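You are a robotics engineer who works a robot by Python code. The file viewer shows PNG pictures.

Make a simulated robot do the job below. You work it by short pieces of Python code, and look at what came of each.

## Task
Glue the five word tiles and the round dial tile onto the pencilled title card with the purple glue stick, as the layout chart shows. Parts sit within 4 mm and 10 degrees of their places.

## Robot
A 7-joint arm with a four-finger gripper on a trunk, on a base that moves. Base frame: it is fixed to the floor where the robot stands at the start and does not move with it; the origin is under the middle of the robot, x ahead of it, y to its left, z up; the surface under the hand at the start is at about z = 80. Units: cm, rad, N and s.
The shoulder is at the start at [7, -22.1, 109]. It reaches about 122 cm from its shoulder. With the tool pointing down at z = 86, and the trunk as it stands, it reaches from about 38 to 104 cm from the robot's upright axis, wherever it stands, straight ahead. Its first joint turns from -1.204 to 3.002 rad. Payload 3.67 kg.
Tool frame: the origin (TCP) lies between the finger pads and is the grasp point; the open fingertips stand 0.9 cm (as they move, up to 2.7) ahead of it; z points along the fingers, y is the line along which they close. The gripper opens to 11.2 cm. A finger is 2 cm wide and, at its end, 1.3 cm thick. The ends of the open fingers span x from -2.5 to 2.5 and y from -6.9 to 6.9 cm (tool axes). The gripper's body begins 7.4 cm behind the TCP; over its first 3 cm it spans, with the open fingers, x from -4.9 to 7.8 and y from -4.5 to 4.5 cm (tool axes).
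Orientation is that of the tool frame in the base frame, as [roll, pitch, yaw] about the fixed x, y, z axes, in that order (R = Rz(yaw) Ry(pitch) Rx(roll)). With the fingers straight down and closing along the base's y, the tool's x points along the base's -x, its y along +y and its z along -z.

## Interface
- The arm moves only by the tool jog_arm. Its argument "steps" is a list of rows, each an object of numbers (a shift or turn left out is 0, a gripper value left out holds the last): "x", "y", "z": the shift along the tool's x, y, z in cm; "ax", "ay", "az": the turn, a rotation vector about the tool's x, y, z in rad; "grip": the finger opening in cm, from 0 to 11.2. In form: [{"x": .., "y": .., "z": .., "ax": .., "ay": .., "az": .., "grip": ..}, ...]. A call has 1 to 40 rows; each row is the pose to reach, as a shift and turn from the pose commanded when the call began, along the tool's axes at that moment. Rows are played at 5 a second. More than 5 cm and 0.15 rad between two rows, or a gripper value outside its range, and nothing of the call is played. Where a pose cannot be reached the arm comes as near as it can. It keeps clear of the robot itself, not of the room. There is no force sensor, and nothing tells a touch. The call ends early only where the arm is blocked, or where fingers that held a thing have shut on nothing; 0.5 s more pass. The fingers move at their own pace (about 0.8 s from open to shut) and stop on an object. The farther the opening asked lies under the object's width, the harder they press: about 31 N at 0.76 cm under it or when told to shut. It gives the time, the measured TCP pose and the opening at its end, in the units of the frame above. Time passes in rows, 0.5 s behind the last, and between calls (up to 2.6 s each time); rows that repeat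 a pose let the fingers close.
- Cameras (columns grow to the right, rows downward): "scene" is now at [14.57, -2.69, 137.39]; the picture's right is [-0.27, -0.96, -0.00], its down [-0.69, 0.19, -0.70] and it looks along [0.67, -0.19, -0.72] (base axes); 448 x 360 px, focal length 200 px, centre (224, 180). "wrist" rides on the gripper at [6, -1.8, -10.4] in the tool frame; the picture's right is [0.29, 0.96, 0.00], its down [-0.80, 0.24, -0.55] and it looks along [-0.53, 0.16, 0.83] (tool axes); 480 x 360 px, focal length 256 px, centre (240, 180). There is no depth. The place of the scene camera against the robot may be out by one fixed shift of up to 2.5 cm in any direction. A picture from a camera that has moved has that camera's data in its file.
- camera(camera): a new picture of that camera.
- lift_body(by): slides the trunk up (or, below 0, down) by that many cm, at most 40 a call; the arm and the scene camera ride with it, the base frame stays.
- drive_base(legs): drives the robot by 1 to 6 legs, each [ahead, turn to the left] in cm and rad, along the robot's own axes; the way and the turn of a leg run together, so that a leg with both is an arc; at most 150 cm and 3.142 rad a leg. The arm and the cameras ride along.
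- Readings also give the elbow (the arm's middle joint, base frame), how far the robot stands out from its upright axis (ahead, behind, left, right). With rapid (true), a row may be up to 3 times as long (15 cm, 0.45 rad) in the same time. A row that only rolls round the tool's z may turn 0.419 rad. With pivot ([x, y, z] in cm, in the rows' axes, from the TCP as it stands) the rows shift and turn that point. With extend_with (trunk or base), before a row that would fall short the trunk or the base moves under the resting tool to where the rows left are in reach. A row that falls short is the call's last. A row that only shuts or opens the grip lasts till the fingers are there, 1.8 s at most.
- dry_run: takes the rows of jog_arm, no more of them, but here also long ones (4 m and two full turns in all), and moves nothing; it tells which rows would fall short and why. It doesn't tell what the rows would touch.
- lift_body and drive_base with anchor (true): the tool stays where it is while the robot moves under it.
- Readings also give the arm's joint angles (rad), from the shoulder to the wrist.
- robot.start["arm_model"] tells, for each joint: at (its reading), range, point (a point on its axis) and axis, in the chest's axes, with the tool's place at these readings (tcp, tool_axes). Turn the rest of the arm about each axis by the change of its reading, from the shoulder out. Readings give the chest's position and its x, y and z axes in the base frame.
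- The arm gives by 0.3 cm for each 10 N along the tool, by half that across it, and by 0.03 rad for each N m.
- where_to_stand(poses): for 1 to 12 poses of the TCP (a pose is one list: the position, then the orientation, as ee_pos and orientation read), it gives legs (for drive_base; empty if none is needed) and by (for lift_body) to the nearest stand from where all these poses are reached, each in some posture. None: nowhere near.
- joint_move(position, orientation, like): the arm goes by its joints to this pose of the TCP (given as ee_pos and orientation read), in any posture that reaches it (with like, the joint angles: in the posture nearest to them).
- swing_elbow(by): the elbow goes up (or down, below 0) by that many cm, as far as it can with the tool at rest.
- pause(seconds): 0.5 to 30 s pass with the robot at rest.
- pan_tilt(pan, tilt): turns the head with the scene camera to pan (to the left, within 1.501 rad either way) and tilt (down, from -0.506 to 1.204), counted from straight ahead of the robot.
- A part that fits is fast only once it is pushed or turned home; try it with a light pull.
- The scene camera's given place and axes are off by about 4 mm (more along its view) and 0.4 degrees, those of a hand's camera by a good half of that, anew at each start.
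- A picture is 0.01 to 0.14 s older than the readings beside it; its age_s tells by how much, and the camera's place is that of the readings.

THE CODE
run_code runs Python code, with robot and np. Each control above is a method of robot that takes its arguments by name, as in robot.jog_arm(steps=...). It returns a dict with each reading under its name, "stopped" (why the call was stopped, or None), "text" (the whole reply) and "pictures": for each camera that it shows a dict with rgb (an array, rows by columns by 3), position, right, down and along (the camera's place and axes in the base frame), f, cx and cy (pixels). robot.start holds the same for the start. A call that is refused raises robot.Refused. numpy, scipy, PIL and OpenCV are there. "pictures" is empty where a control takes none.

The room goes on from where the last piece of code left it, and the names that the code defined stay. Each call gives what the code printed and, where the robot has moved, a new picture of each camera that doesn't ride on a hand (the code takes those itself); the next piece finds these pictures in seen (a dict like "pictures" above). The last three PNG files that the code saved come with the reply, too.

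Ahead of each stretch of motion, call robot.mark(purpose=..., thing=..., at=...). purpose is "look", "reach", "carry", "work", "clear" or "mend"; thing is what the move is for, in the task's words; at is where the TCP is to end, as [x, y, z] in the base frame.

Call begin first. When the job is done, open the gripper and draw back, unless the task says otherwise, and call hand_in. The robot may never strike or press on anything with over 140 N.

Request:
begin()

```text
The code runs in /workdir/runs/start0.
time: 0.0
ee_pos: [53.2, -34.8, 111.61]
orientation: [3.14, 0.0, -3.14]
grip_width: 11.18
joint angles: [2.96, -0.248, -0.459, 2.154, 0.37, -0.962, -0.649]
elbow: [19.54, -11.15, 158.36]
trunk travel left (down, up): [-53.8, 30.2]
robot x, y, heading: [0.02, -0.09, -0.002]
stands out: [60.1, 28.0, 30.0, 42.7]
chest position: [-0.02, -0.02, 108.97]
chest axes: [[1.0, 0.0, -0.0001], [0.0, 1.0, 0.0003], [0.0001, -0.0003, 1.0]]
head pan, tilt: [-0.271, 0.798]
at 0 s; pictures: scene
```

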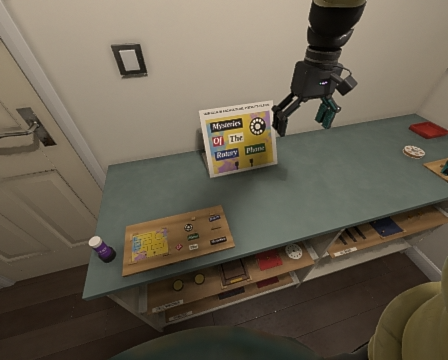

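```python
from PIL import Image
import cv2
print(robot.start.keys())
print(robot.start['text'])
print(robot.start['arm_model'])
s=robot.camera(camera='scene'); p=s['pictures']['scene']
print({k:v for k,v in p.items() if k!='rgb'})
def sv(p,name,box=None,sc=3):
    im=Image.fromarray(np.asarray(p['rgb']).astype(np.uint8))
    if box: im=im.crop(box)
    im=im.resize((int(im.width*sc),int(im.height*sc)),Image.LANCZOS); im.save(name)
sv(p,'a.png',sc=3)
sv(p,'b.png',(70,190,250,300),7)
w=robot.camera(camera='wrist')['pictures']['wrist']; sv(w,'c.png',sc=2)
print({k:v for k,v in w.items() if k!='rgb'})
```

```text
dict_keys(['stopped', 'text', 'time', 'ee_pos', 'orientation', 'grip_width', 'joint angles', 'elbow', 'trunk travel left (down, up)', 'robot x, y, heading', 'stands out', 'chest position', 'chest axes', 'head pan, tilt', 'pictures', 'arm_model'])
time: 0.0
ee_pos: [53.2, -34.8, 111.61]
orientation: [3.14, 0.0, -3.14]
grip_width: 11.18
joint angles: [2.96, -0.248, -0.459, 2.154, 0.37, -0.962, -0.649]
elbow: [19.54, -11.15, 158.36]
trunk travel left (down, up): [-53.8, 30.2]
robot x, y, heading: [0.02, -0.09, -0.002]
stands out: [60.1, 28.0, 30.0, 42.7]
chest position: [-0.02, -0.02, 108.97]
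chest axes: [[1.0, 0.0, -0.0001], [0.0, 1.0, 0.0003], [0.0001, -0.0003, 1.0]]
head pan, tilt: [-0.271, 0.798]
{'at': [2.96008, -0.24836, -0.45989, 2.15409, 0.37053, -0.96203, -0.64839], 'range': [[-1.15192, 2.96706], [-0.40143, 2.56563], [-2.56563, 2.56563], [0.03491, 2.51327], [-2.86234, 2.86234], [-2.00713, 2.00713], [-3.00197, 3.00197]], 'point': [[6.99, -13.59, 0.01], [6.99, -22.12, 0.01], [9.72, -18.28, 14.89], [19.38, -10.89, 49.39], [31.8, -18.61, 43.43], [53.2, -34.75, 24.81], [53.21, -34.76, 19.31]], 'axis': [[0.0, -1.0, 0.0003], [0.9836, 0.0, -0.1805], [0.1749, 0.2461, 0.9533], [0.3968, 0.8685, -0.2971], [0.6557, -0.4947, -0.5704], [-0.6025, -0.7981, -0.0004], [0.0017, -0.0007, -1.0]], 'slides': [False, False, False, False, False, False, False], 'tcp': [53.24, -34.77, 2.66], 'tool_axes': [[-1.0, -0.0018, -0.0017], [-0.0018, 1.0, -0.0007], [0.0017, -0.0007, -1.0]]}
{'position': array([ 14.57,  -2.69, 137.39]), 'right': array([-2.677e-01, -9.635e-01, -2.000e-04]), 'down': array([-0.6896,  0.1918, -0.6983]), 'along': array([ 0.6729, -0.1868, -0.7158]), 'f': 199.5, 'cx': 224.0, 'cy': 180.0, 'age_s': 0.083}
{'position': array([ 47.32, -36.57, 121.91]), 'right': array([-2.887e-01,  9.574e-01, -7.000e-04]), 'down': array([0.7957, 0.2404, 0.5559]), 'along': array([ 0.5324,  0.16  , -0.8313]), 'f': 256.2, 'cx': 240.0, 'cy': 180.0, 'age_s': 0.084}
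at 0 s; pictures: a.png, b.png, c.png
```

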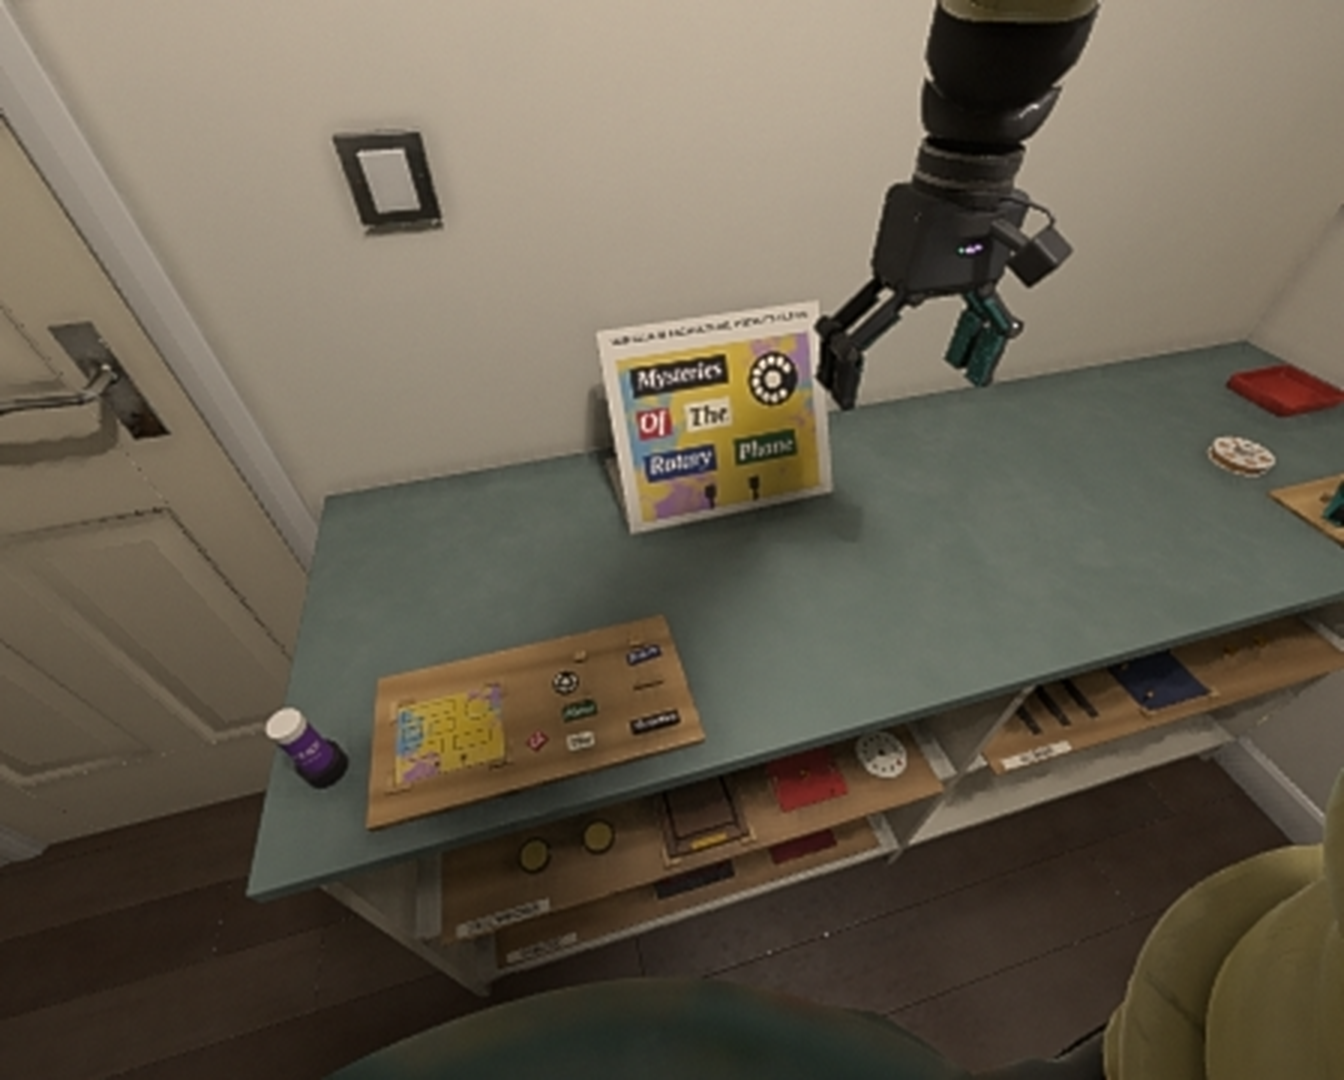

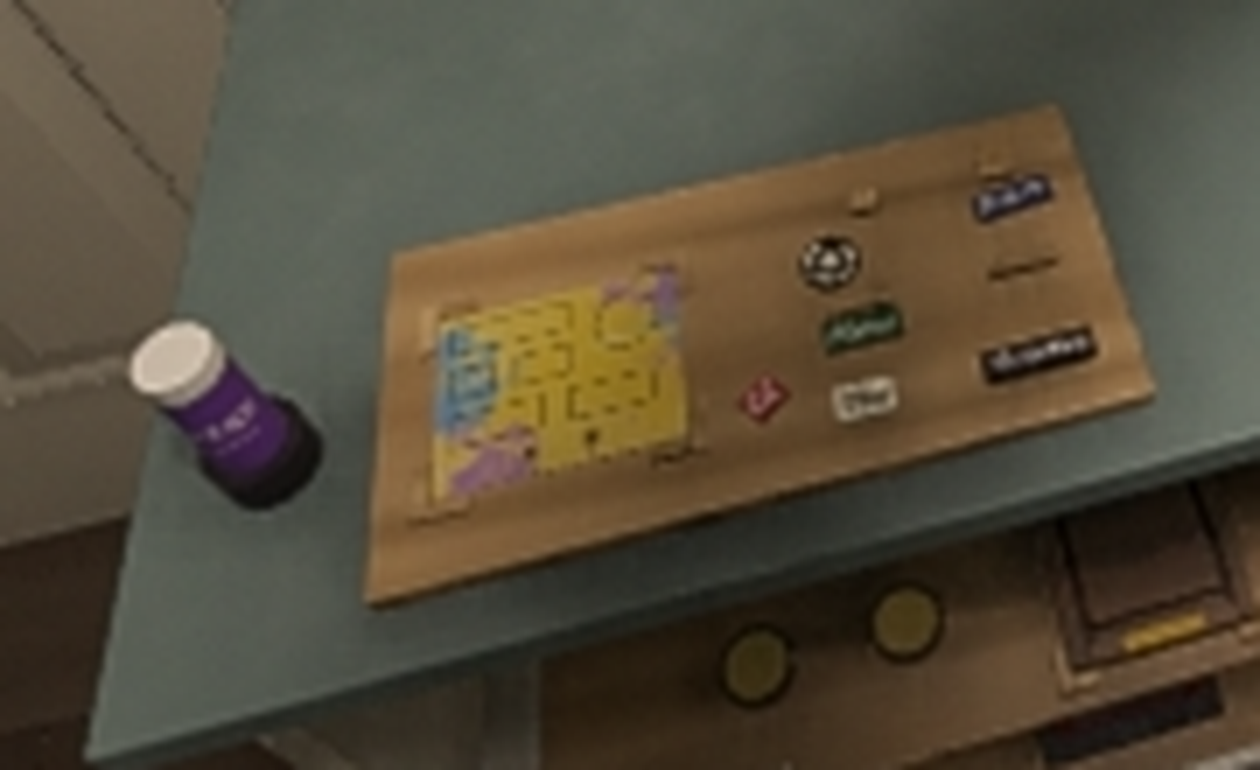

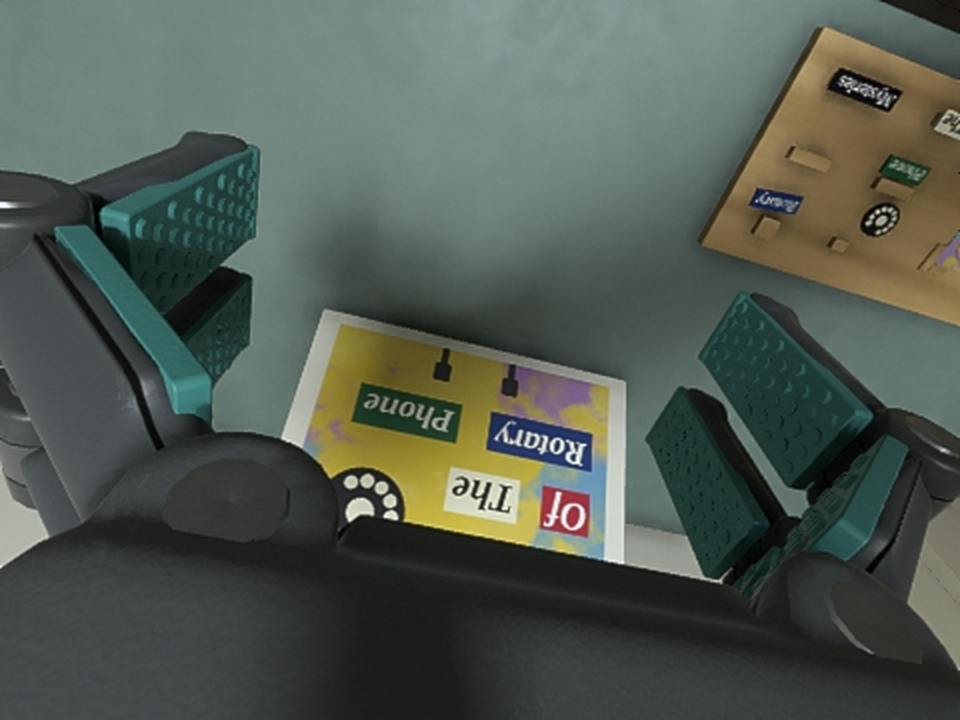

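```python
def avg(cam,n=6):
    ps=[robot.camera(camera=cam)['pictures'][cam] for i in range(n)]
    p=dict(ps[-1]); p['rgb']=np.mean([np.asarray(q['rgb'],float) for q in ps],0); return p
S0=avg('scene',10); W0=avg('wrist',10)
sv(S0,'a.png',(190,92,286,182),12)
sv(S0,'b.png',(80,195,245,285),8)
sv(W0,'c.png',(340,0,480,170),7)
def ray(p,u,v):
    d=np.array(p['along'])+np.array(p['right'])*(u-p['cx'])/p['f']+np.array(p['down'])*(v-p['cy'])/p['f']
    return np.array(p['position'],float),d/np.linalg.norm(d)
def onz(p,u,v,z):
    o,d=ray(p,u,v); return o+d*(z-o[2])/d[2]
def proj(p,X):
    X=np.asarray(X,float)-np.array(p['position']); z=X@np.array(p['along'])
    return np.stack([p['cx']+p['f']*(X@np.array(p['right']))/z,p['cy']+p['f']*(X@np.array(p['down']))/z],-1)
def tri(obs):
    A=np.zeros((3,3));b=np.zeros(3);rs=[ray(*o) for o in obs]
    for o,d in rs:
        M=np.eye(3)-np.outer(d,d);A+=M;b+=M@o
    X=np.linalg.solve(A,b)
    return X,[round(float(np.linalg.norm(np.cross(X-o,d))),2) for o,d in rs]
print(tri([(S0,665/3,616/3),(W0,701/2,240/2)]))
print(tri([(S0,704/3,738/3),(W0,823/2,27/2)]))
print(tri([(S0,566/3,682/3),(W0,880/2,219/2)]))
print(tri([(S0,655/3,721/3),(W0,865/2,89/2)]))
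print(tri([(S0,633/3,532/3),(W0,626/2,381/2)]))
for n,(u,v) in dict(glue=(325,768),c1=(367,828),c2=(378,678),table=(248,893),t2=(327,496)).items(): print(n,onz(S0,u/3,v/3,80))
```

```text
(array([ 57.1552223 , -13.6249061 ,  79.18373331]), [0.01, 0.01])
(array([ 40.98249022, -13.46186415,  79.20712202]), [0.05, 0.05])
(array([51.00822912, -0.72682902, 79.85041337]), [0.09, 0.09])
(array([43.47283087, -8.92372564, 80.56759792]), [0.03, 0.03])
(array([ 72.8260914 , -13.13052117,  78.82453336]), [0.2, 0.2])
glue [47.62325581 23.31795217 80.        ]
c1 [40.62519331 18.94614863 80.        ]
c2 [56.81789445 18.95924641 80.        ]
table [37.77076637 28.3028149  80.        ]
t2 [90.40874302 27.93369132 80.        ]
at 0 s; pictures: a.png, b.png, c.png
```

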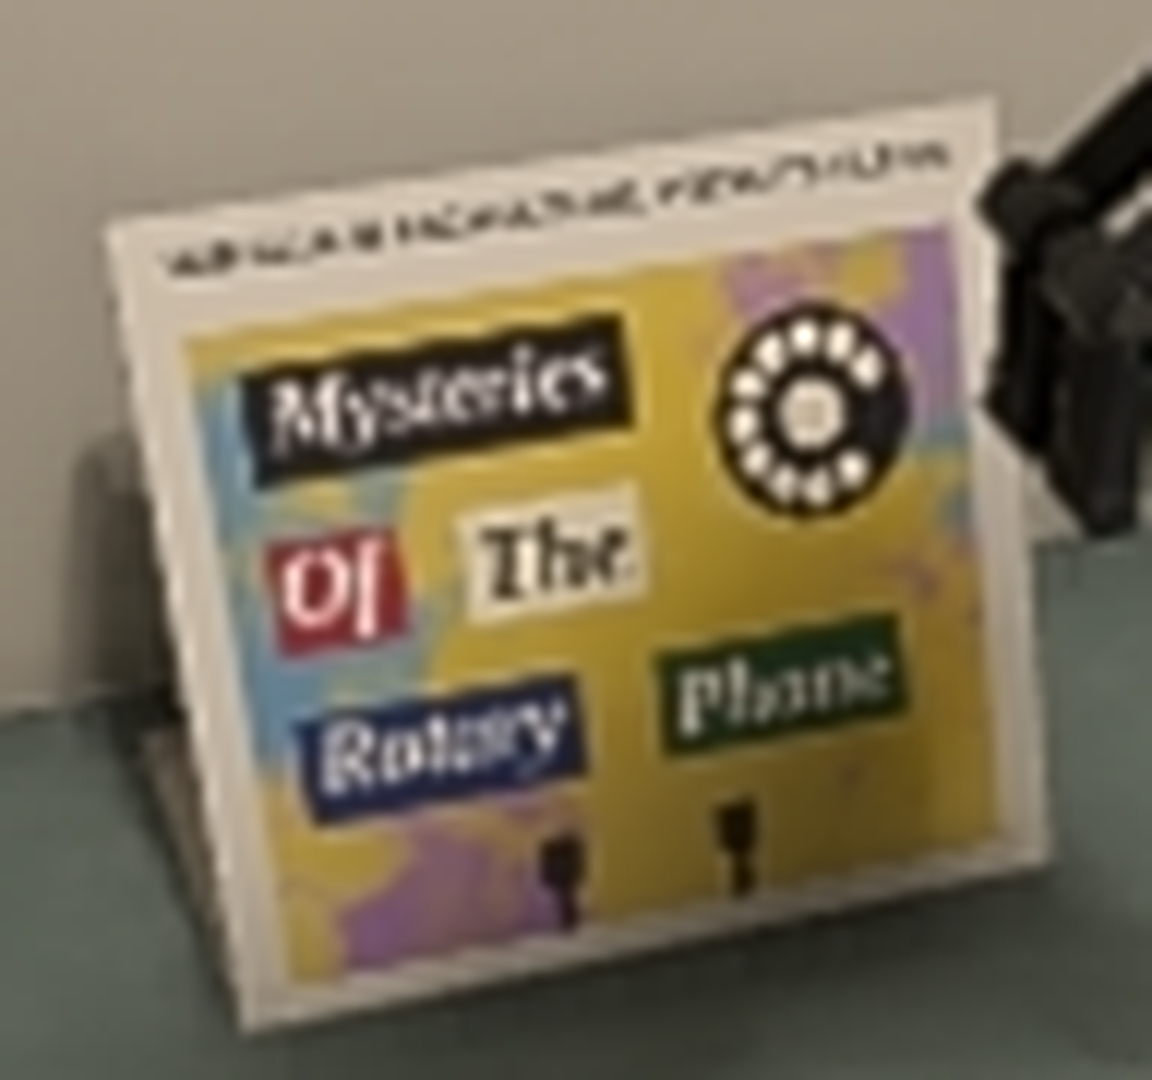

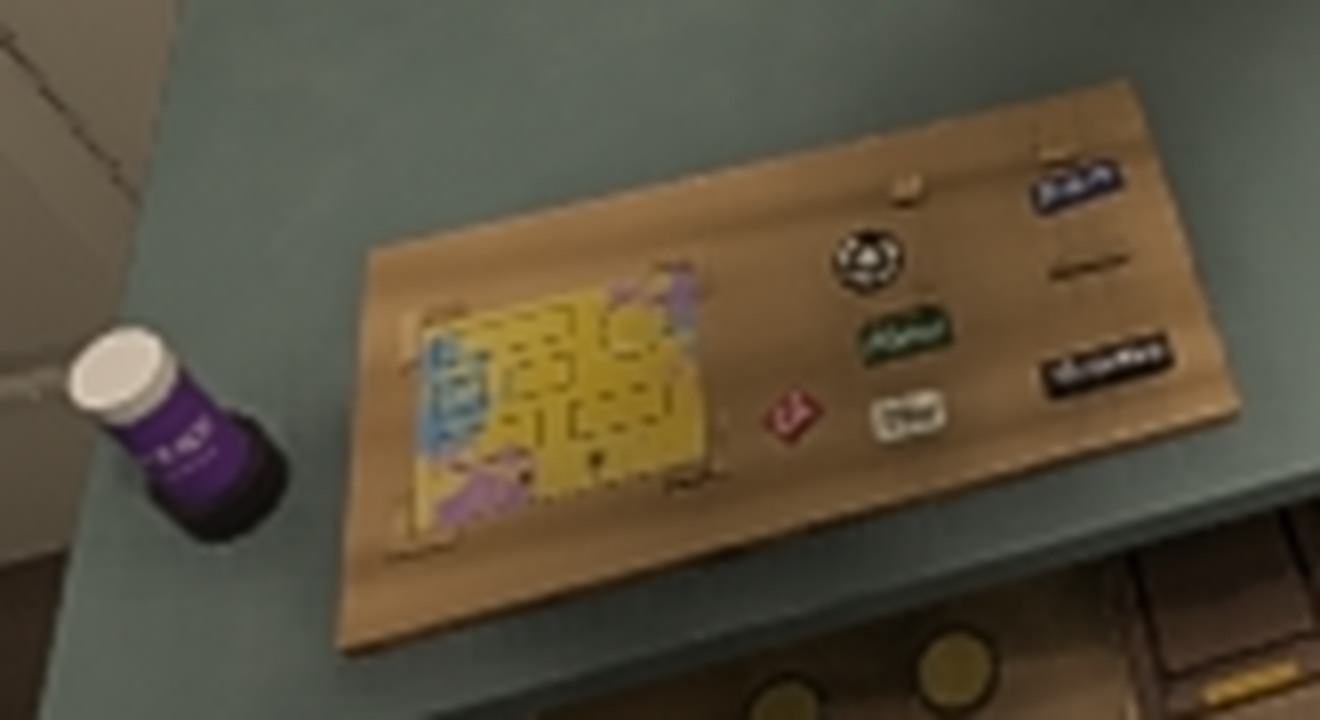

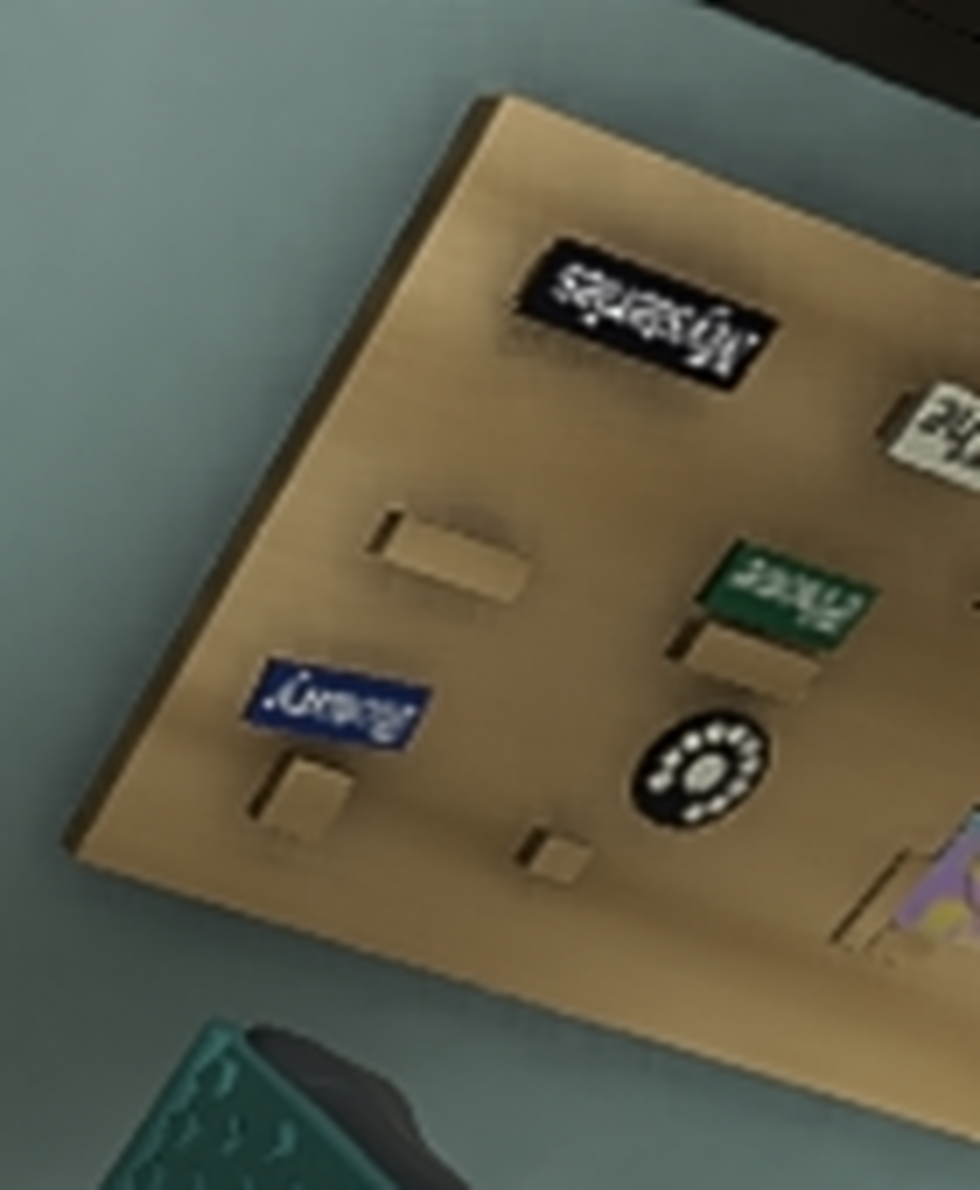

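```python
from scipy.spatial.transform import Rotation as Rot, Slerp
np.set_printoptions(precision=3,suppress=True,linewidth=160)
for z in (86,88,90,92): print(z,onz(S0,80+117/8,195+371/8,z))
for z in (78.5,80,82): print(z,onz(S0,80+222/8,195+490/8,z))
R0=np.diag([-1.,1,-1])
def Ryaw(a): return Rot.from_euler('z',a).as_matrix()@R0
cur=dict(p=np.array(robot.start['ee_pos']),R=Rot.from_euler('xyz',robot.start['orientation']).as_matrix())
def row(p,R,g=None,base=None):
    b=base or cur
    d=b['R'].T@(np.array(p)-b['p']); rv=Rot.from_matrix(b['R'].T@R).as_rotvec()
    r=dict(x=float(d[0]),y=float(d[1]),z=float(d[2]),ax=float(rv[0]),ay=float(rv[1]),az=float(rv[2]))
    if g is not None: r['grip']=float(g)
    return r
for yaw in (0,1.57,-1.57):
    pts=[(50,-5,98),(48,23,98),(48,23,88),(48,23,96),(46,10,88),(43,-9,88),(43,-9,82),(43,0,82),(45,4,82),(46,14,82),(53,-10,82)]
    r=robot.dry_run(steps=[row(p,Ryaw(yaw)) for p in pts]); print(yaw,r['text'])
```

```text
86 [49.604 24.76  86.   ]
88 [48.241 23.692 88.   ]
90 [46.877 22.624 90.   ]
92 [45.514 21.555 92.   ]
78.5 [48.452 24.157 78.5  ]
80 [47.589 23.473 80.   ]
82 [46.438 22.562 82.   ]
0 would fall short: row 1, 2, 3, 4, 5, 6, 7, 8, 9, 10, 11 (row 1: the arm would meet the robot's body; short by 32.8 cm and 0.0 rad; another posture of the arm reaches the last pose; with extend_with the robot looks for a place from which the rows are in reach)
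1.57 would fall short: row 1, 2, 3, 4, 5, 6, 7, 8, 9, 10, 11 (row 1: the arm would meet the robot's body; short by 32.8 cm and 1.571 rad; another posture of the arm reaches the last pose; with extend_with the robot looks for a place from which the rows are in reach)
-1.57 would fall short: row 1, 2, 3, 4, 5, 6, 7, 8, 9, 10, 11 (row 1: the arm would meet the robot's body; short by 32.8 cm and 1.571 rad; another posture of the arm reaches the last pose; with extend_with the robot looks for a place from which the rows are in reach)
at 0 s; pictures: scene
```

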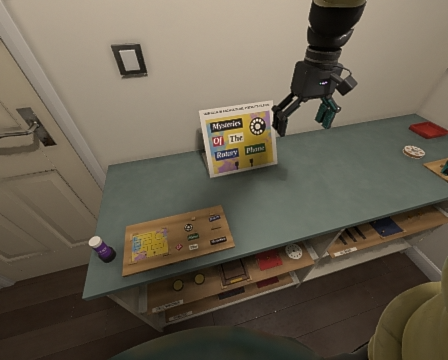

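```python
def eul(R): return [float(a) for a in Rot.from_matrix(R).as_euler('xyz')]
for yaw in (0,1.57,-1.57):
    pts=[(50,-5,98),(48,23,102),(48,23,88),(46,10,88),(43,-9,88),(43,-9,82),(43,0,82),(45,4,82),(46,14,82),(53,-10,82)]
    r=robot.where_to_stand(poses=[list(p)+eul(Ryaw(yaw)) for p in pts]); print(yaw,r['text'])
AM=robot.start['arm_model']
def fk(q):
    R=np.eye(3);t=np.zeros(3);pts=[]
    for i in range(7):
        a=np.array(AM['axis'][i]);a=a/np.linalg.norm(a);P=np.array(AM['point'][i])
        pts.append(R@P+t)
        Ri=Rot.from_rotvec(a*(q[i]-AM['at'][i])).as_matrix()
        t=t+R@(P-Ri@P);R=R@Ri
    return R@np.array(AM['tcp'])+t,R@np.array(AM['tool_axes']).T,np.array(pts)
print(fk(AM['at']))
print(fk([0,0,0,0,0,0,0]))
for tgt in [(53,-30,111),(53,-25,111),(53,-34.8,100),(53,-34.8,90),(53,-34.8,82),(45,-34.8,100),(60,-20,100),(53,-45,100)]:
    print(tgt,robot.dry_run(steps=[row(tgt,R0)])['text'])
```

```text
0 legs: []
by: -10.0
1.57 legs: []
by: 0.0
-1.57 legs: []
by: 0.0
(array([ 53.24, -34.77,   2.66]), array([[-1.   , -0.002,  0.002],
       [-0.002,  1.   , -0.001],
       [-0.002, -0.001, -1.   ]]), array([[  6.99, -13.59,   0.01],
       [  6.99, -22.12,   0.01],
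       [  9.72, -18.28,  14.89],
       [ 19.38, -10.89,  49.39],
       [ 31.8 , -18.61,  43.43],
       [ 53.2 , -34.75,  24.81],
       [ 53.21, -34.76,  19.31]]))
(array([   6.997,  -22.15 , -122.141]), array([[-1.,  0., -0.],
       [ 0.,  1., -0.],
       [ 0., -0., -1.]]), array([[   6.99 ,  -13.59 ,    0.01 ],
       [   6.99 ,  -22.12 ,    0.015],
       [   6.99 ,  -22.126,  -15.593],
       [   3.339,  -22.132,  -51.991],
       [   6.997,  -22.141,  -67.354],
       [   6.991,  -22.143,  -99.991],
       [   6.995,  -22.149, -105.491]]))
(53, -30, 111) would fall short: row 1 (row 1: the arm would meet the robot's body; short by 4.8 cm and 0.0 rad; another posture of the arm reaches the last pose; with extend_with the robot looks for a place from which the rows are in reach)
(53, -25, 111) would fall short: row 1 (row 1: the arm would meet the robot's body; short by 9.8 cm and 0.0 rad; another posture of the arm reaches the last pose; with extend_with the robot looks for a place from which the rows are in reach)
(53, -34.8, 100) every row is in reach
(53, -34.8, 90) every row is in reach
(53, -34.8, 82) every row is in reach
(45, -34.8, 100) every row is in reach
(60, -20, 100) every row is in reach
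(53, -45, 100) every row is in reach
at 0 s; pictures: scene
```

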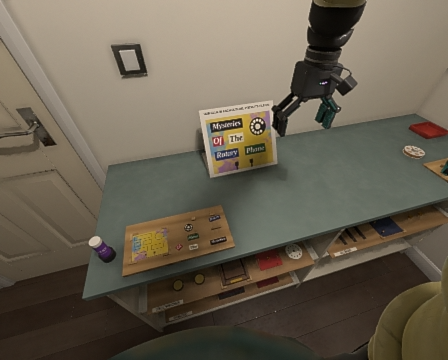

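```python
from scipy.optimize import least_squares
lo=np.array(AM['range'])[:,0];hi=np.array(AM['range'])[:,1]
def swivel(q):
    p,R,pts=fk(q);S=pts[1];E=pts[3];W=pts[5]
    n=(W-S)/np.linalg.norm(W-S);up=np.array([0,0,1.])-n*n[2];up/=np.linalg.norm(up);rt=np.cross(n,up)
    return np.arctan2((E-S)@rt,(E-S)@up)
def ik(p,R,sw,q0,chest=np.array([0,0,109.])):
    def f(q):
        pp,RR,_=fk(q)
        return np.r_[pp+chest-p,20*Rot.from_matrix(RR@R.T).as_rotvec(),3*(swivel(q)-sw)]
    s=least_squares(f,np.clip(q0,lo+1e-3,hi-1e-3),bounds=(lo,hi))
    return s.x,np.linalg.norm(s.fun[:6])
print(swivel(AM['at']))
for sw in (0.4,0.8,1.1):
    print('sw',sw)
    q=np.array(AM['at'])
    for p in [(53,-34.8,111.6),(50,-5,98),(48,23,102),(48,23,88),(46,10,88),(46,10,82),(43,-9,88),(43,-9,82),(53,-10,82)]:
        q,e=ik(np.array(p),R0,sw,q); print(p,q,round(e,2),fk(q)[2][3]+[0,0,109])
```

```text
-0.3411028917937645
sw 0.4
(53, -34.8, 111.6) [ 2.967 -0.207 -0.435  2.147  0.321 -0.961 -0.6  ] 0.48 [ 19.144 -12.943 158.871]
(50, -5, 98) [ 2.74   0.219  0.57   2.301 -0.628 -0.701  0.984] 0.0 [ 29.82  -31.461 154.939]
(48, 23, 102) [ 2.606 -0.1    0.985  1.936 -0.512 -0.882  1.278] 0.0 [ 34.989 -13.893 152.211]
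(48, 23, 88) [ 2.451 -0.219  0.891  1.982 -0.684 -0.664  1.412] 0.0 [ 40.686  -8.039 146.216]
(46, 10, 88) [ 2.513 -0.047  0.787  2.234 -0.818 -0.563  1.433] 0.0 [ 39.544 -17.09  149.419]
(46, 10, 82) [ 2.416 -0.107  0.74   2.229 -0.987 -0.483  1.579] 0.0 [ 43.129 -14.107 145.721]
(43, -9, 88) [ 2.631  0.206  0.495  2.507 -1.041 -0.468  1.352] 0.0 [ 34.856 -31.065 152.155]
(43, -9, 82) [ 2.487  0.161  0.466  2.501 -1.371 -0.405  1.65 ] 0.0 [ 40.971 -28.815 147.977]
(53, -10, 82) [ 2.449  0.19   0.41   2.296 -1.064 -0.459  1.231] 0.0 [ 42.352 -30.49  146.392]
sw 0.8
(53, -34.8, 111.6) [ 2.967 -0.187 -0.424  2.141  0.298 -0.963 -0.577] 0.76 [ 19.189 -13.905 159.027]
(50, -5, 98) [ 2.497  0.487  0.848  2.301 -1.    -0.978  1.331] 0.0 [ 37.296 -44.006 145.348]
(48, 23, 102) [ 2.323  0.043  1.223  1.936 -0.894 -1.104  1.587] 0.0 [ 45.871 -20.935 143.719]
(48, 23, 88) [ 2.18  -0.042  1.094  1.982 -1.1   -0.935  1.714] 0.0 [ 50.436 -16.677 137.307]
(46, 10, 88) [ 2.243  0.17   1.006  2.234 -1.198 -0.879  1.732] 0.0 [ 48.71  -27.881 139.737]
(46, 10, 82) [ 2.159  0.124  0.945  2.229 -1.334 -0.825  1.82 ] 0.0 [ 51.398 -25.61  136.095]
(43, -9, 88) [ 2.406  0.506  0.738  2.507 -1.325 -0.832  1.595] 0.0 [ 40.315 -45.158 141.822]
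(43, -9, 82) [ 2.278  0.467  0.696  2.501 -1.529 -0.793  1.733] 0.0 [ 44.915 -43.44  137.734]
(53, -10, 82) [ 2.259  0.492  0.668  2.296 -1.378 -0.814  1.447] 0.0 [ 45.051 -44.672 136.591]
sw 1.1
(53, -34.8, 111.6) [ 2.967 -0.171 -0.415  2.135  0.28  -0.965 -0.559] 0.98 [ 19.223 -14.681 159.14 ]
(50, -5, 98) [ 2.238  0.632  1.13   2.301 -1.168 -1.228  1.479] 0.0 [ 42.446 -50.184 134.956]
(48, 23, 102) [ 2.092  0.102  1.424  1.936 -1.104 -1.319  1.735] 0.0 [ 52.425 -23.805 134.518]
(48, 23, 88) [ 1.957  0.049  1.274  1.982 -1.304 -1.178  1.821] 0.0 [ 55.666 -21.189 127.654]
(46, 10, 88) [ 2.005  0.286  1.212  2.234 -1.361 -1.146  1.826] 0.0 [ 53.662 -33.525 129.245]
(46, 10, 82) [ 1.932  0.255  1.14   2.229 -1.48  -1.099  1.875] 0.0 [ 55.386 -32.033 125.664]
(43, -9, 88) [ 2.153  0.684  1.004  2.507 -1.429 -1.12   1.663] 0.0 [ 43.369 -52.571 130.626]
(43, -9, 82) [ 2.041  0.655  0.946  2.501 -1.597 -1.086  1.735] 0.0 [ 46.329 -51.439 126.636]
(53, -10, 82) [ 2.032  0.675  0.939  2.296 -1.506 -1.094  1.491] 0.0 [ 45.945 -52.331 125.97 ]
at 0 s; pictures: none, as the robot has not moved
```

```python
for yaw in (0,1.57,-1.57):
  for first in [(54,-31,105),(56,-25,102),(58,-20,100)]:
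    pts=[first,(52,-5,97),(48,12,98),(48,23,98),(48,23,88),(48,23,96),(46,10,88),(43,-9,88),(43,-9,82),(43,0,82),(45,4,82),(46,14,82),(53,-10,82)]
    r=robot.dry_run(steps=[row(p,Ryaw(yaw*(0.3 if i==0 else 1))) for i,p in enumerate(pts)]); print(yaw,first,r['text'])
print(r.keys())
```

```text
0 (54, -31, 105) would fall short: row 5 (row 5: the arm would meet the robot's body; short by 5.6 cm and 0.0 rad; another posture of the arm reaches the last pose; with extend_with the robot looks for a place from which the rows are in reach)
0 (56, -25, 102) every row is in reach
0 (58, -20, 100) every row is in reach
1.57 (54, -31, 105) every row is in reach
1.57 (56, -25, 102) every row is in reach
1.57 (58, -20, 100) every row is in reach
-1.57 (54, -31, 105) would fall short: row 2 (row 2: the arm would meet the robot's body; short by 23.9 cm and 0.96 rad; another posture of the arm reaches the last pose; with extend_with the robot looks for a place from which the rows are in reach)
-1.57 (56, -25, 102) would fall short: row 4 (row 4: the arm would meet the robot's body; short by 1.2 cm and 0.0 rad; another posture of the arm reaches the last pose; with extend_with the robot looks for a place from which the rows are in reach)
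-1.57 (58, -20, 100) would fall short: row 2 (row 2: the arm would meet the robot's body; short by 11.2 cm and 0.733 rad; another posture of the arm reaches the last pose; with extend_with the robot looks for a place from which the rows are in reach)
dict_keys(['stopped', 'text', 'would fall short', 'pictures'])
at 0 s; pictures: scene
```

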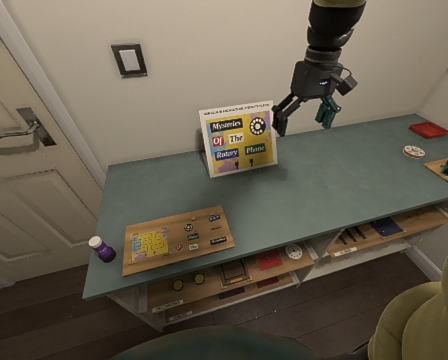

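```python
robot.mark(purpose='look',thing='layout chart and title card',at=[53.2,-34.8,111.6])
r=robot.pan_tilt(pan=0.3,tilt=1.1); print(r['text'])
S1=avg('scene',10)
print(proj(S1,[[86,-13,101.8],[86.7,-43.5,101.8]]))
sv(S1,'a.png',(290,10,448,150),8)
c=proj(S1,[49,7,79.2]);print(c)
sv(S1,'b.png',(int(c[0])-85,int(c[1])-55,int(c[0])+85,int(c[1])+55),8)
```

```text
time: 1.4
ee_pos: [53.2, -34.8, 111.61]
orientation: [3.14, 0.0, -3.14]
grip_width: 11.18
joint angles: [2.96, -0.248, -0.461, 2.154, 0.37, -0.962, -0.649]
elbow: [19.54, -11.15, 158.36]
trunk travel left (down, up): [-53.8, 30.2]
robot x, y, heading: [0.02, -0.09, -0.002]
stands out: [60.1, 28.0, 30.0, 42.7]
chest position: [-0.02, -0.02, 108.97]
chest axes: [[1.0, 0.0, -0.0001], [0.0, 1.0, 0.0003], [0.0001, -0.0003, 1.0]]
head pan, tilt: [0.3, 1.101]
[[346.279  31.848]
 [460.176  48.478]]
[242.974 157.337]
at 1 s; pictures: scene, a.png, b.png
```

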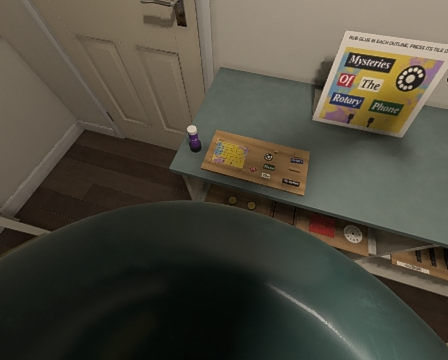

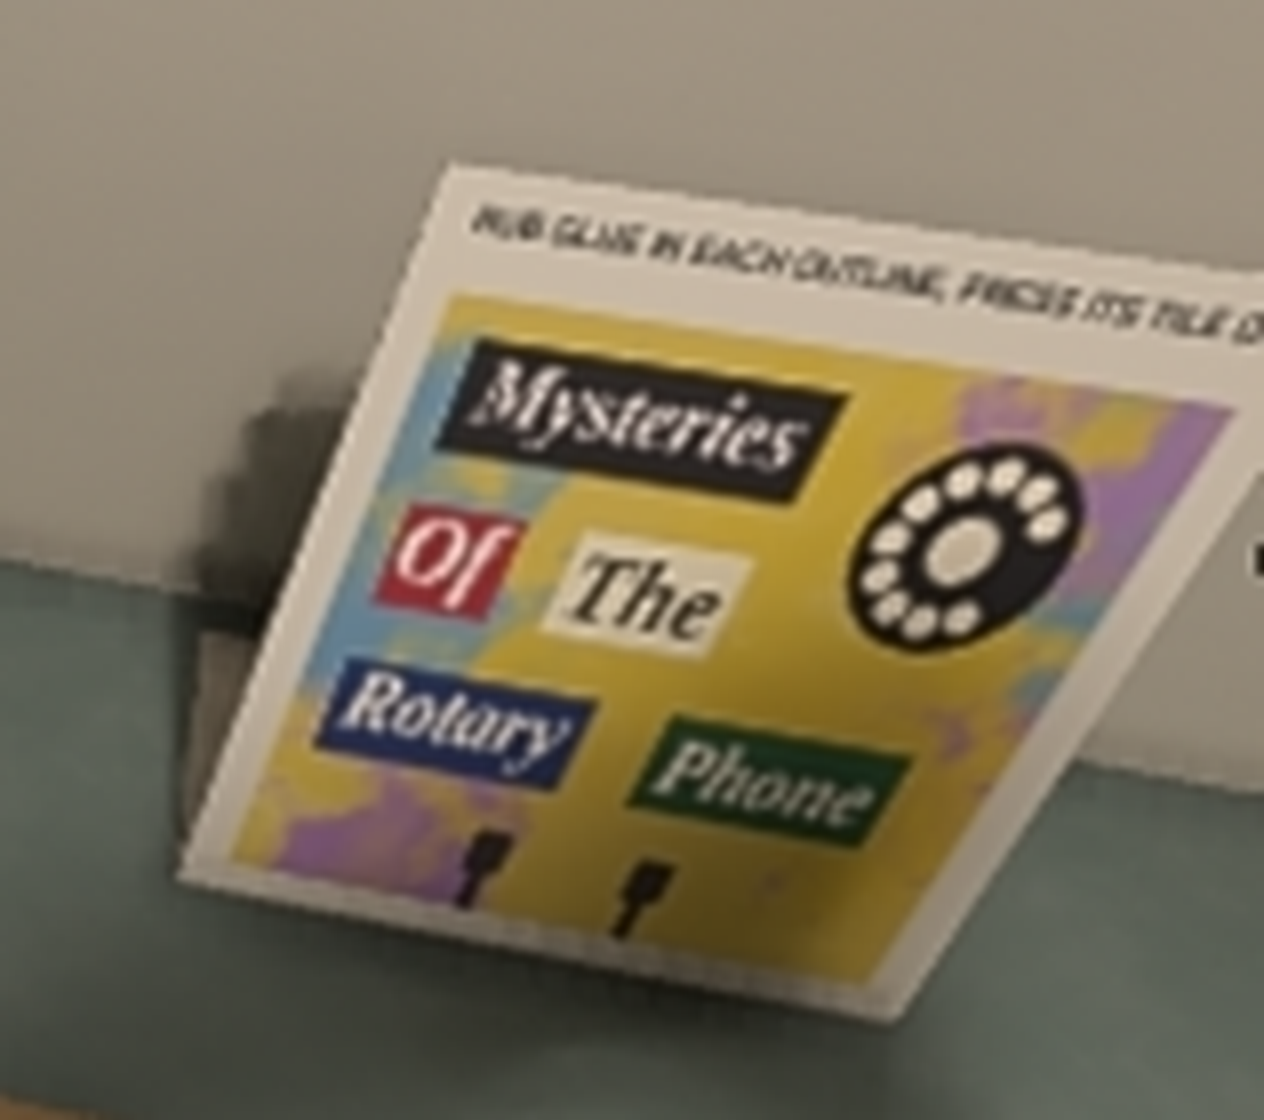

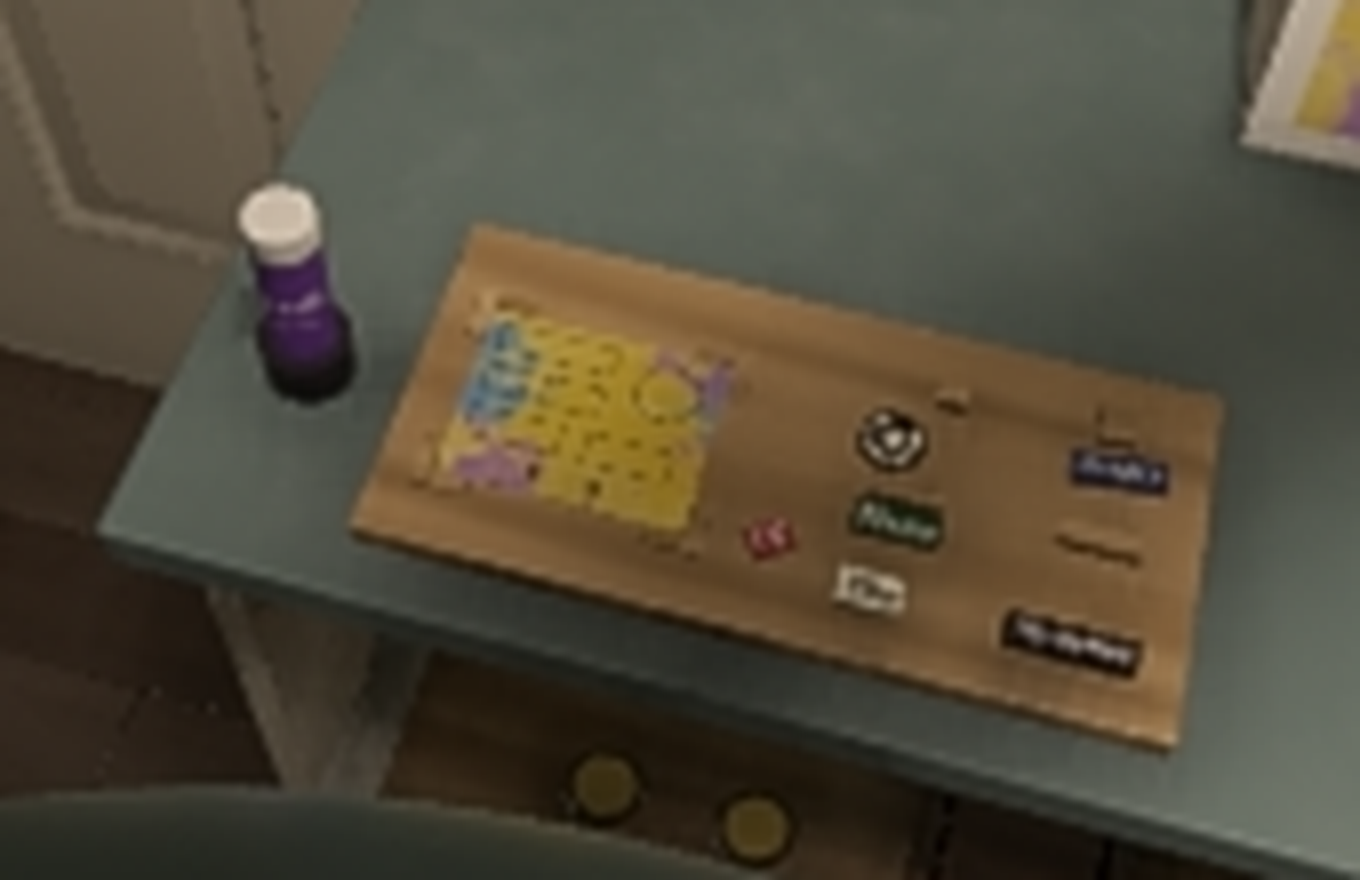

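```python
q,e=ik(np.array([45,-7,92.]),R0,0.75,np.array([2.4,0.5,0.74,2.4,-1.3,-0.83,1.6]));print(q,e)
robot.mark(purpose='reach',thing='purple glue stick',at=[47.6,23.4,87])
r=robot.joint_move(position=[45,-7,92],orientation=eul(R0),like=[float(a) for a in q]); print(r['text'])
cur=dict(p=np.array([45,-7,92.]),R=R0.copy())
W1=avg('wrist',6); sv(W1,'a.png',sc=3); print({k:v for k,v in W1.items() if k!='rgb'})
```

```text
[ 2.487  0.464  0.76   2.444 -1.147 -0.836  1.472] 1.2960060829871797e-12
time: 4.9
ee_pos: [44.95, -6.92, 92.05]
orientation: [-3.139, 0.003, 3.141]
grip_width: 11.18
joint angles: [2.529, 0.421, 0.719, 2.445, -1.108, -0.787, 1.443]
elbow: [37.09, -41.21, 147.16]
trunk travel left (down, up): [-53.8, 30.2]
robot x, y, heading: [0.02, -0.09, -0.002]
stands out: [50.0, 28.0, 30.0, 50.4]
chest position: [-0.03, -0.02, 108.97]
chest axes: [[1.0, 0.0, 0.0], [0.0, 1.0, 0.0003], [0.0, -0.0003, 1.0]]
head pan, tilt: [0.3, 1.101]
{'position': array([ 38.97,  -8.69, 102.28]), 'right': array([-0.288,  0.958, -0.005]), 'down': array([0.796, 0.243, 0.555]), 'along': array([ 0.533,  0.156, -0.832]), 'f': 256.2, 'cx': 240.0, 'cy': 180.0, 'age_s': 0.095}
at 5 s; pictures: scene, a.png
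```

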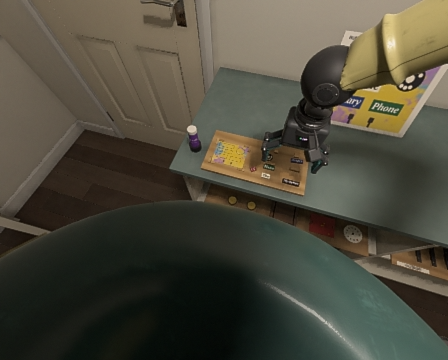

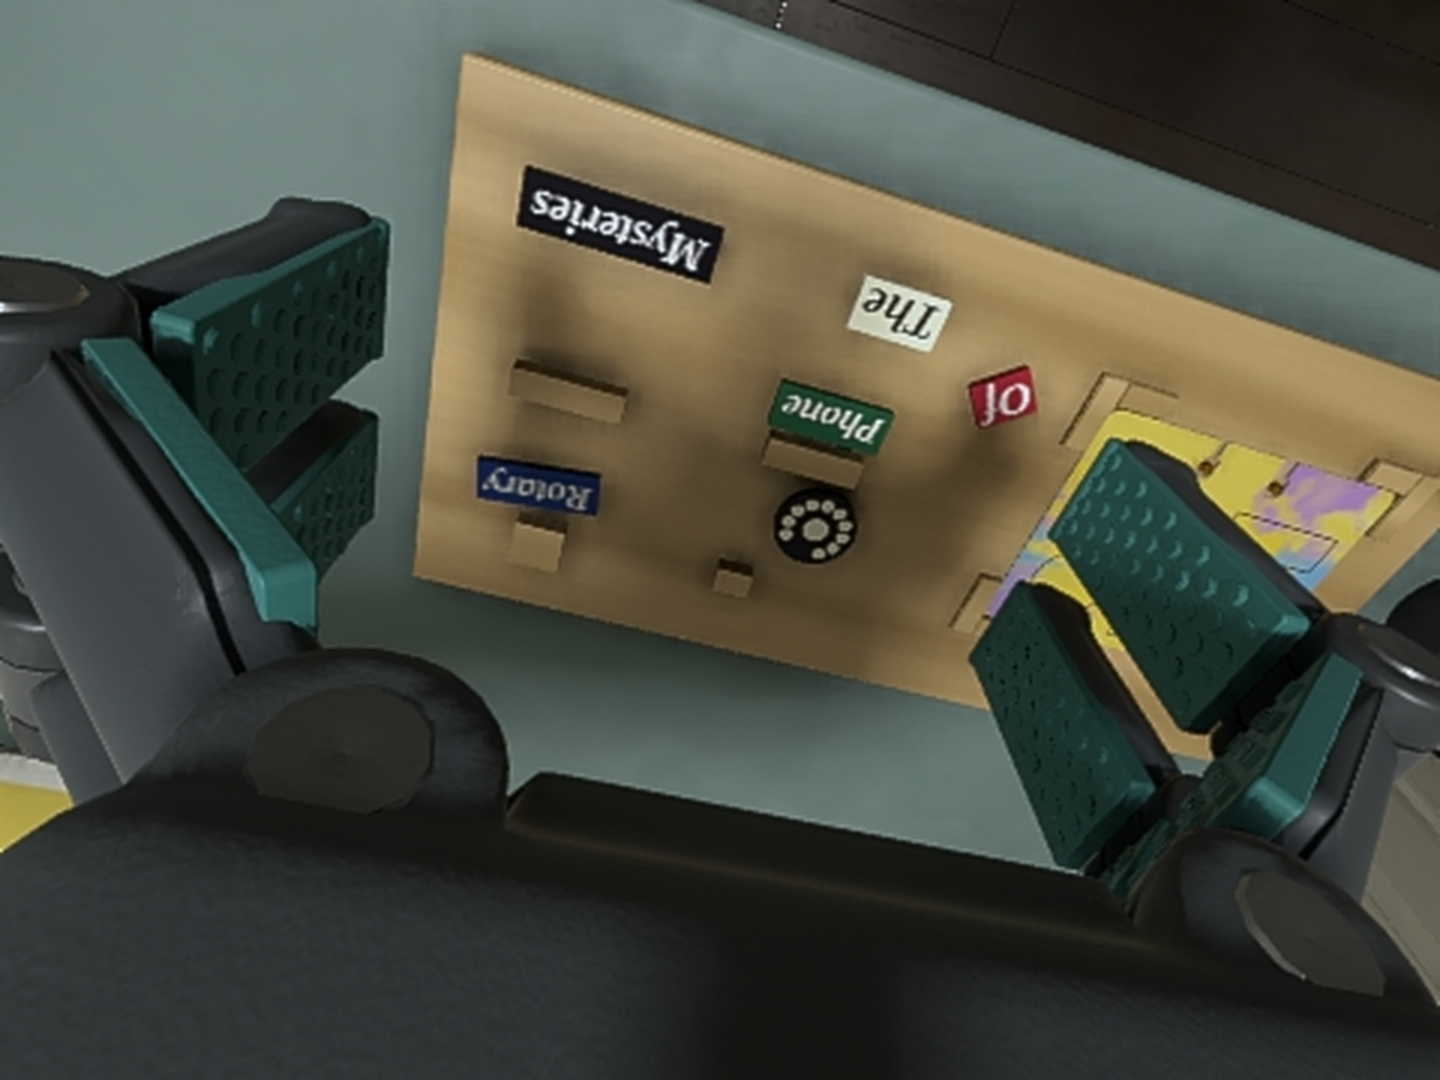

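```python
LOG=[]
def meas(r): return np.array(r['ee_pos']),Rot.from_euler('xyz',r['orientation']).as_matrix()
cur['g']=11.2
def plan(wps,step=3.5,astep=0.14,zstep=0.14):
    # wps: list of (p,R,g[,step]); returns rows
    rows=[];p0=cur['p'].copy();Ra=cur['R'].copy();g0=cur['g']
    for w in wps:
        p1=np.array(w[0],float);Rb=w[1] if w[1] is not None else Ra;g1=w[2] if len(w)>2 else None
        st=w[3] if len(w)>3 else step
        rv=Rot.from_matrix(Ra.T@Rb).as_rotvec()
        n=max(1,int(np.ceil(max(np.linalg.norm(p1-p0)/st,np.linalg.norm(rv)/astep)-1e-6)))
        for i in range(1,n+1):
            t=i/n
            rows.append(row(p0+(p1-p0)*t,Ra@Rot.from_rotvec(rv*t).as_matrix(),g1))
        p0,Ra=p1,Rb
        if g1 is not None:g0=g1
    return rows,p0,Ra,g0
def go(wps,show=True,**kw):
    global last
    rows,p,R,g=plan(wps,**kw)
    r=robot.jog_arm(steps=rows); last=r; LOG.append(r)
    mp,mR=meas(r)
    if r['stopped']:
        print('STOPPED',r['text']); cur.update(p=mp,R=mR,g=g)
    else: cur.update(p=p,R=R,g=g)
    if show: print('t',r['time'],'rows',len(rows),'pos',mp,'err',mp-p,'rot err',Rot.from_matrix(mR@R.T).as_rotvec(),'grip',r['grip_width'],'q',r['joint angles'],'chest z',r['chest position'][2])
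    return r
def wpic(n=6):
    rs=[robot.camera(camera='wrist') for i in range(n)]
    p=dict(rs[-1]['pictures']['wrist']); p['rgb']=np.mean([np.asarray(q['pictures']['wrist']['rgb'],float) for q in rs],0)
    p['tp'],p['tR']=meas(last); p['g']=last['grip_width']; p['cp']=cur['p'].copy(); p['cR']=cur['R'].copy(); p['txt']=rs[-1]['text']
    return p
W0['tp'],W0['tR']=meas(robot.start); W1['tp'],W1['tR']=meas(r)
r=go([((45.5,12,92.5),R0)])
print(r['text']); print(r['pictures'].keys())
W2=wpic(); sv(W2,'a.png',sc=3); print({k:v for k,v in W2.items() if k!='rgb'})
```

```text
t 6.6 rows 6 pos [45.38 12.   92.43] err [-0.12  0.   -0.07] rot err [-0.006  0.    -0.001] grip 11.18 q [2.428, 0.079, 0.965, 2.203, -0.941, -0.794, 1.576] chest z 108.95
time: 6.6
ee_pos: [45.38, 12.0, 92.43]
orientation: [-3.136, 0.0, 3.141]
grip_width: 11.18
joint angles: [2.428, 0.079, 0.965, 2.203, -0.941, -0.794, 1.576]
elbow: [42.73, -23.53, 147.02]
joints allow a turn about the tool's z of: [2.094, -4.887]
trunk travel left (down, up): [-53.8, 30.2]
robot x, y, heading: [0.02, -0.09, -0.002]
stands out: [53.2, 28.0, 30.0, 33.0]
chest position: [-0.02, -0.01, 108.95]
chest axes: [[1.0, -0.0002, -0.0001], [0.0002, 1.0, 0.0002], [0.0001, -0.0002, 1.0]]
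head pan, tilt: [0.3, 1.101]
dict_keys([])
{'position': array([ 39.47,  10.36, 102.83]), 'right': array([-0.288,  0.958, -0.006]), 'down': array([0.796, 0.243, 0.554]), 'along': array([ 0.532,  0.155, -0.833]), 'f': 256.2, 'cx': 240.0, 'cy': 180.0, 'age_s': 0.076, 'tp': array([45.38, 12.  , 92.43]), 'tR': array([[-1.   ,  0.001, -0.   ],
       [ 0.001,  1.   , -0.006],
       [-0.   , -0.006, -1.   ]]), 'g': 11.18, 'cp': array([45.5, 12. , 92.5]), 'cR': array([[-1.,  0.,  0.],
       [ 0.,  1.,  0.],
       [ 0.,  0., -1.]]), 'txt': 'taken'}
at 7 s; pictures: scene, a.png
```

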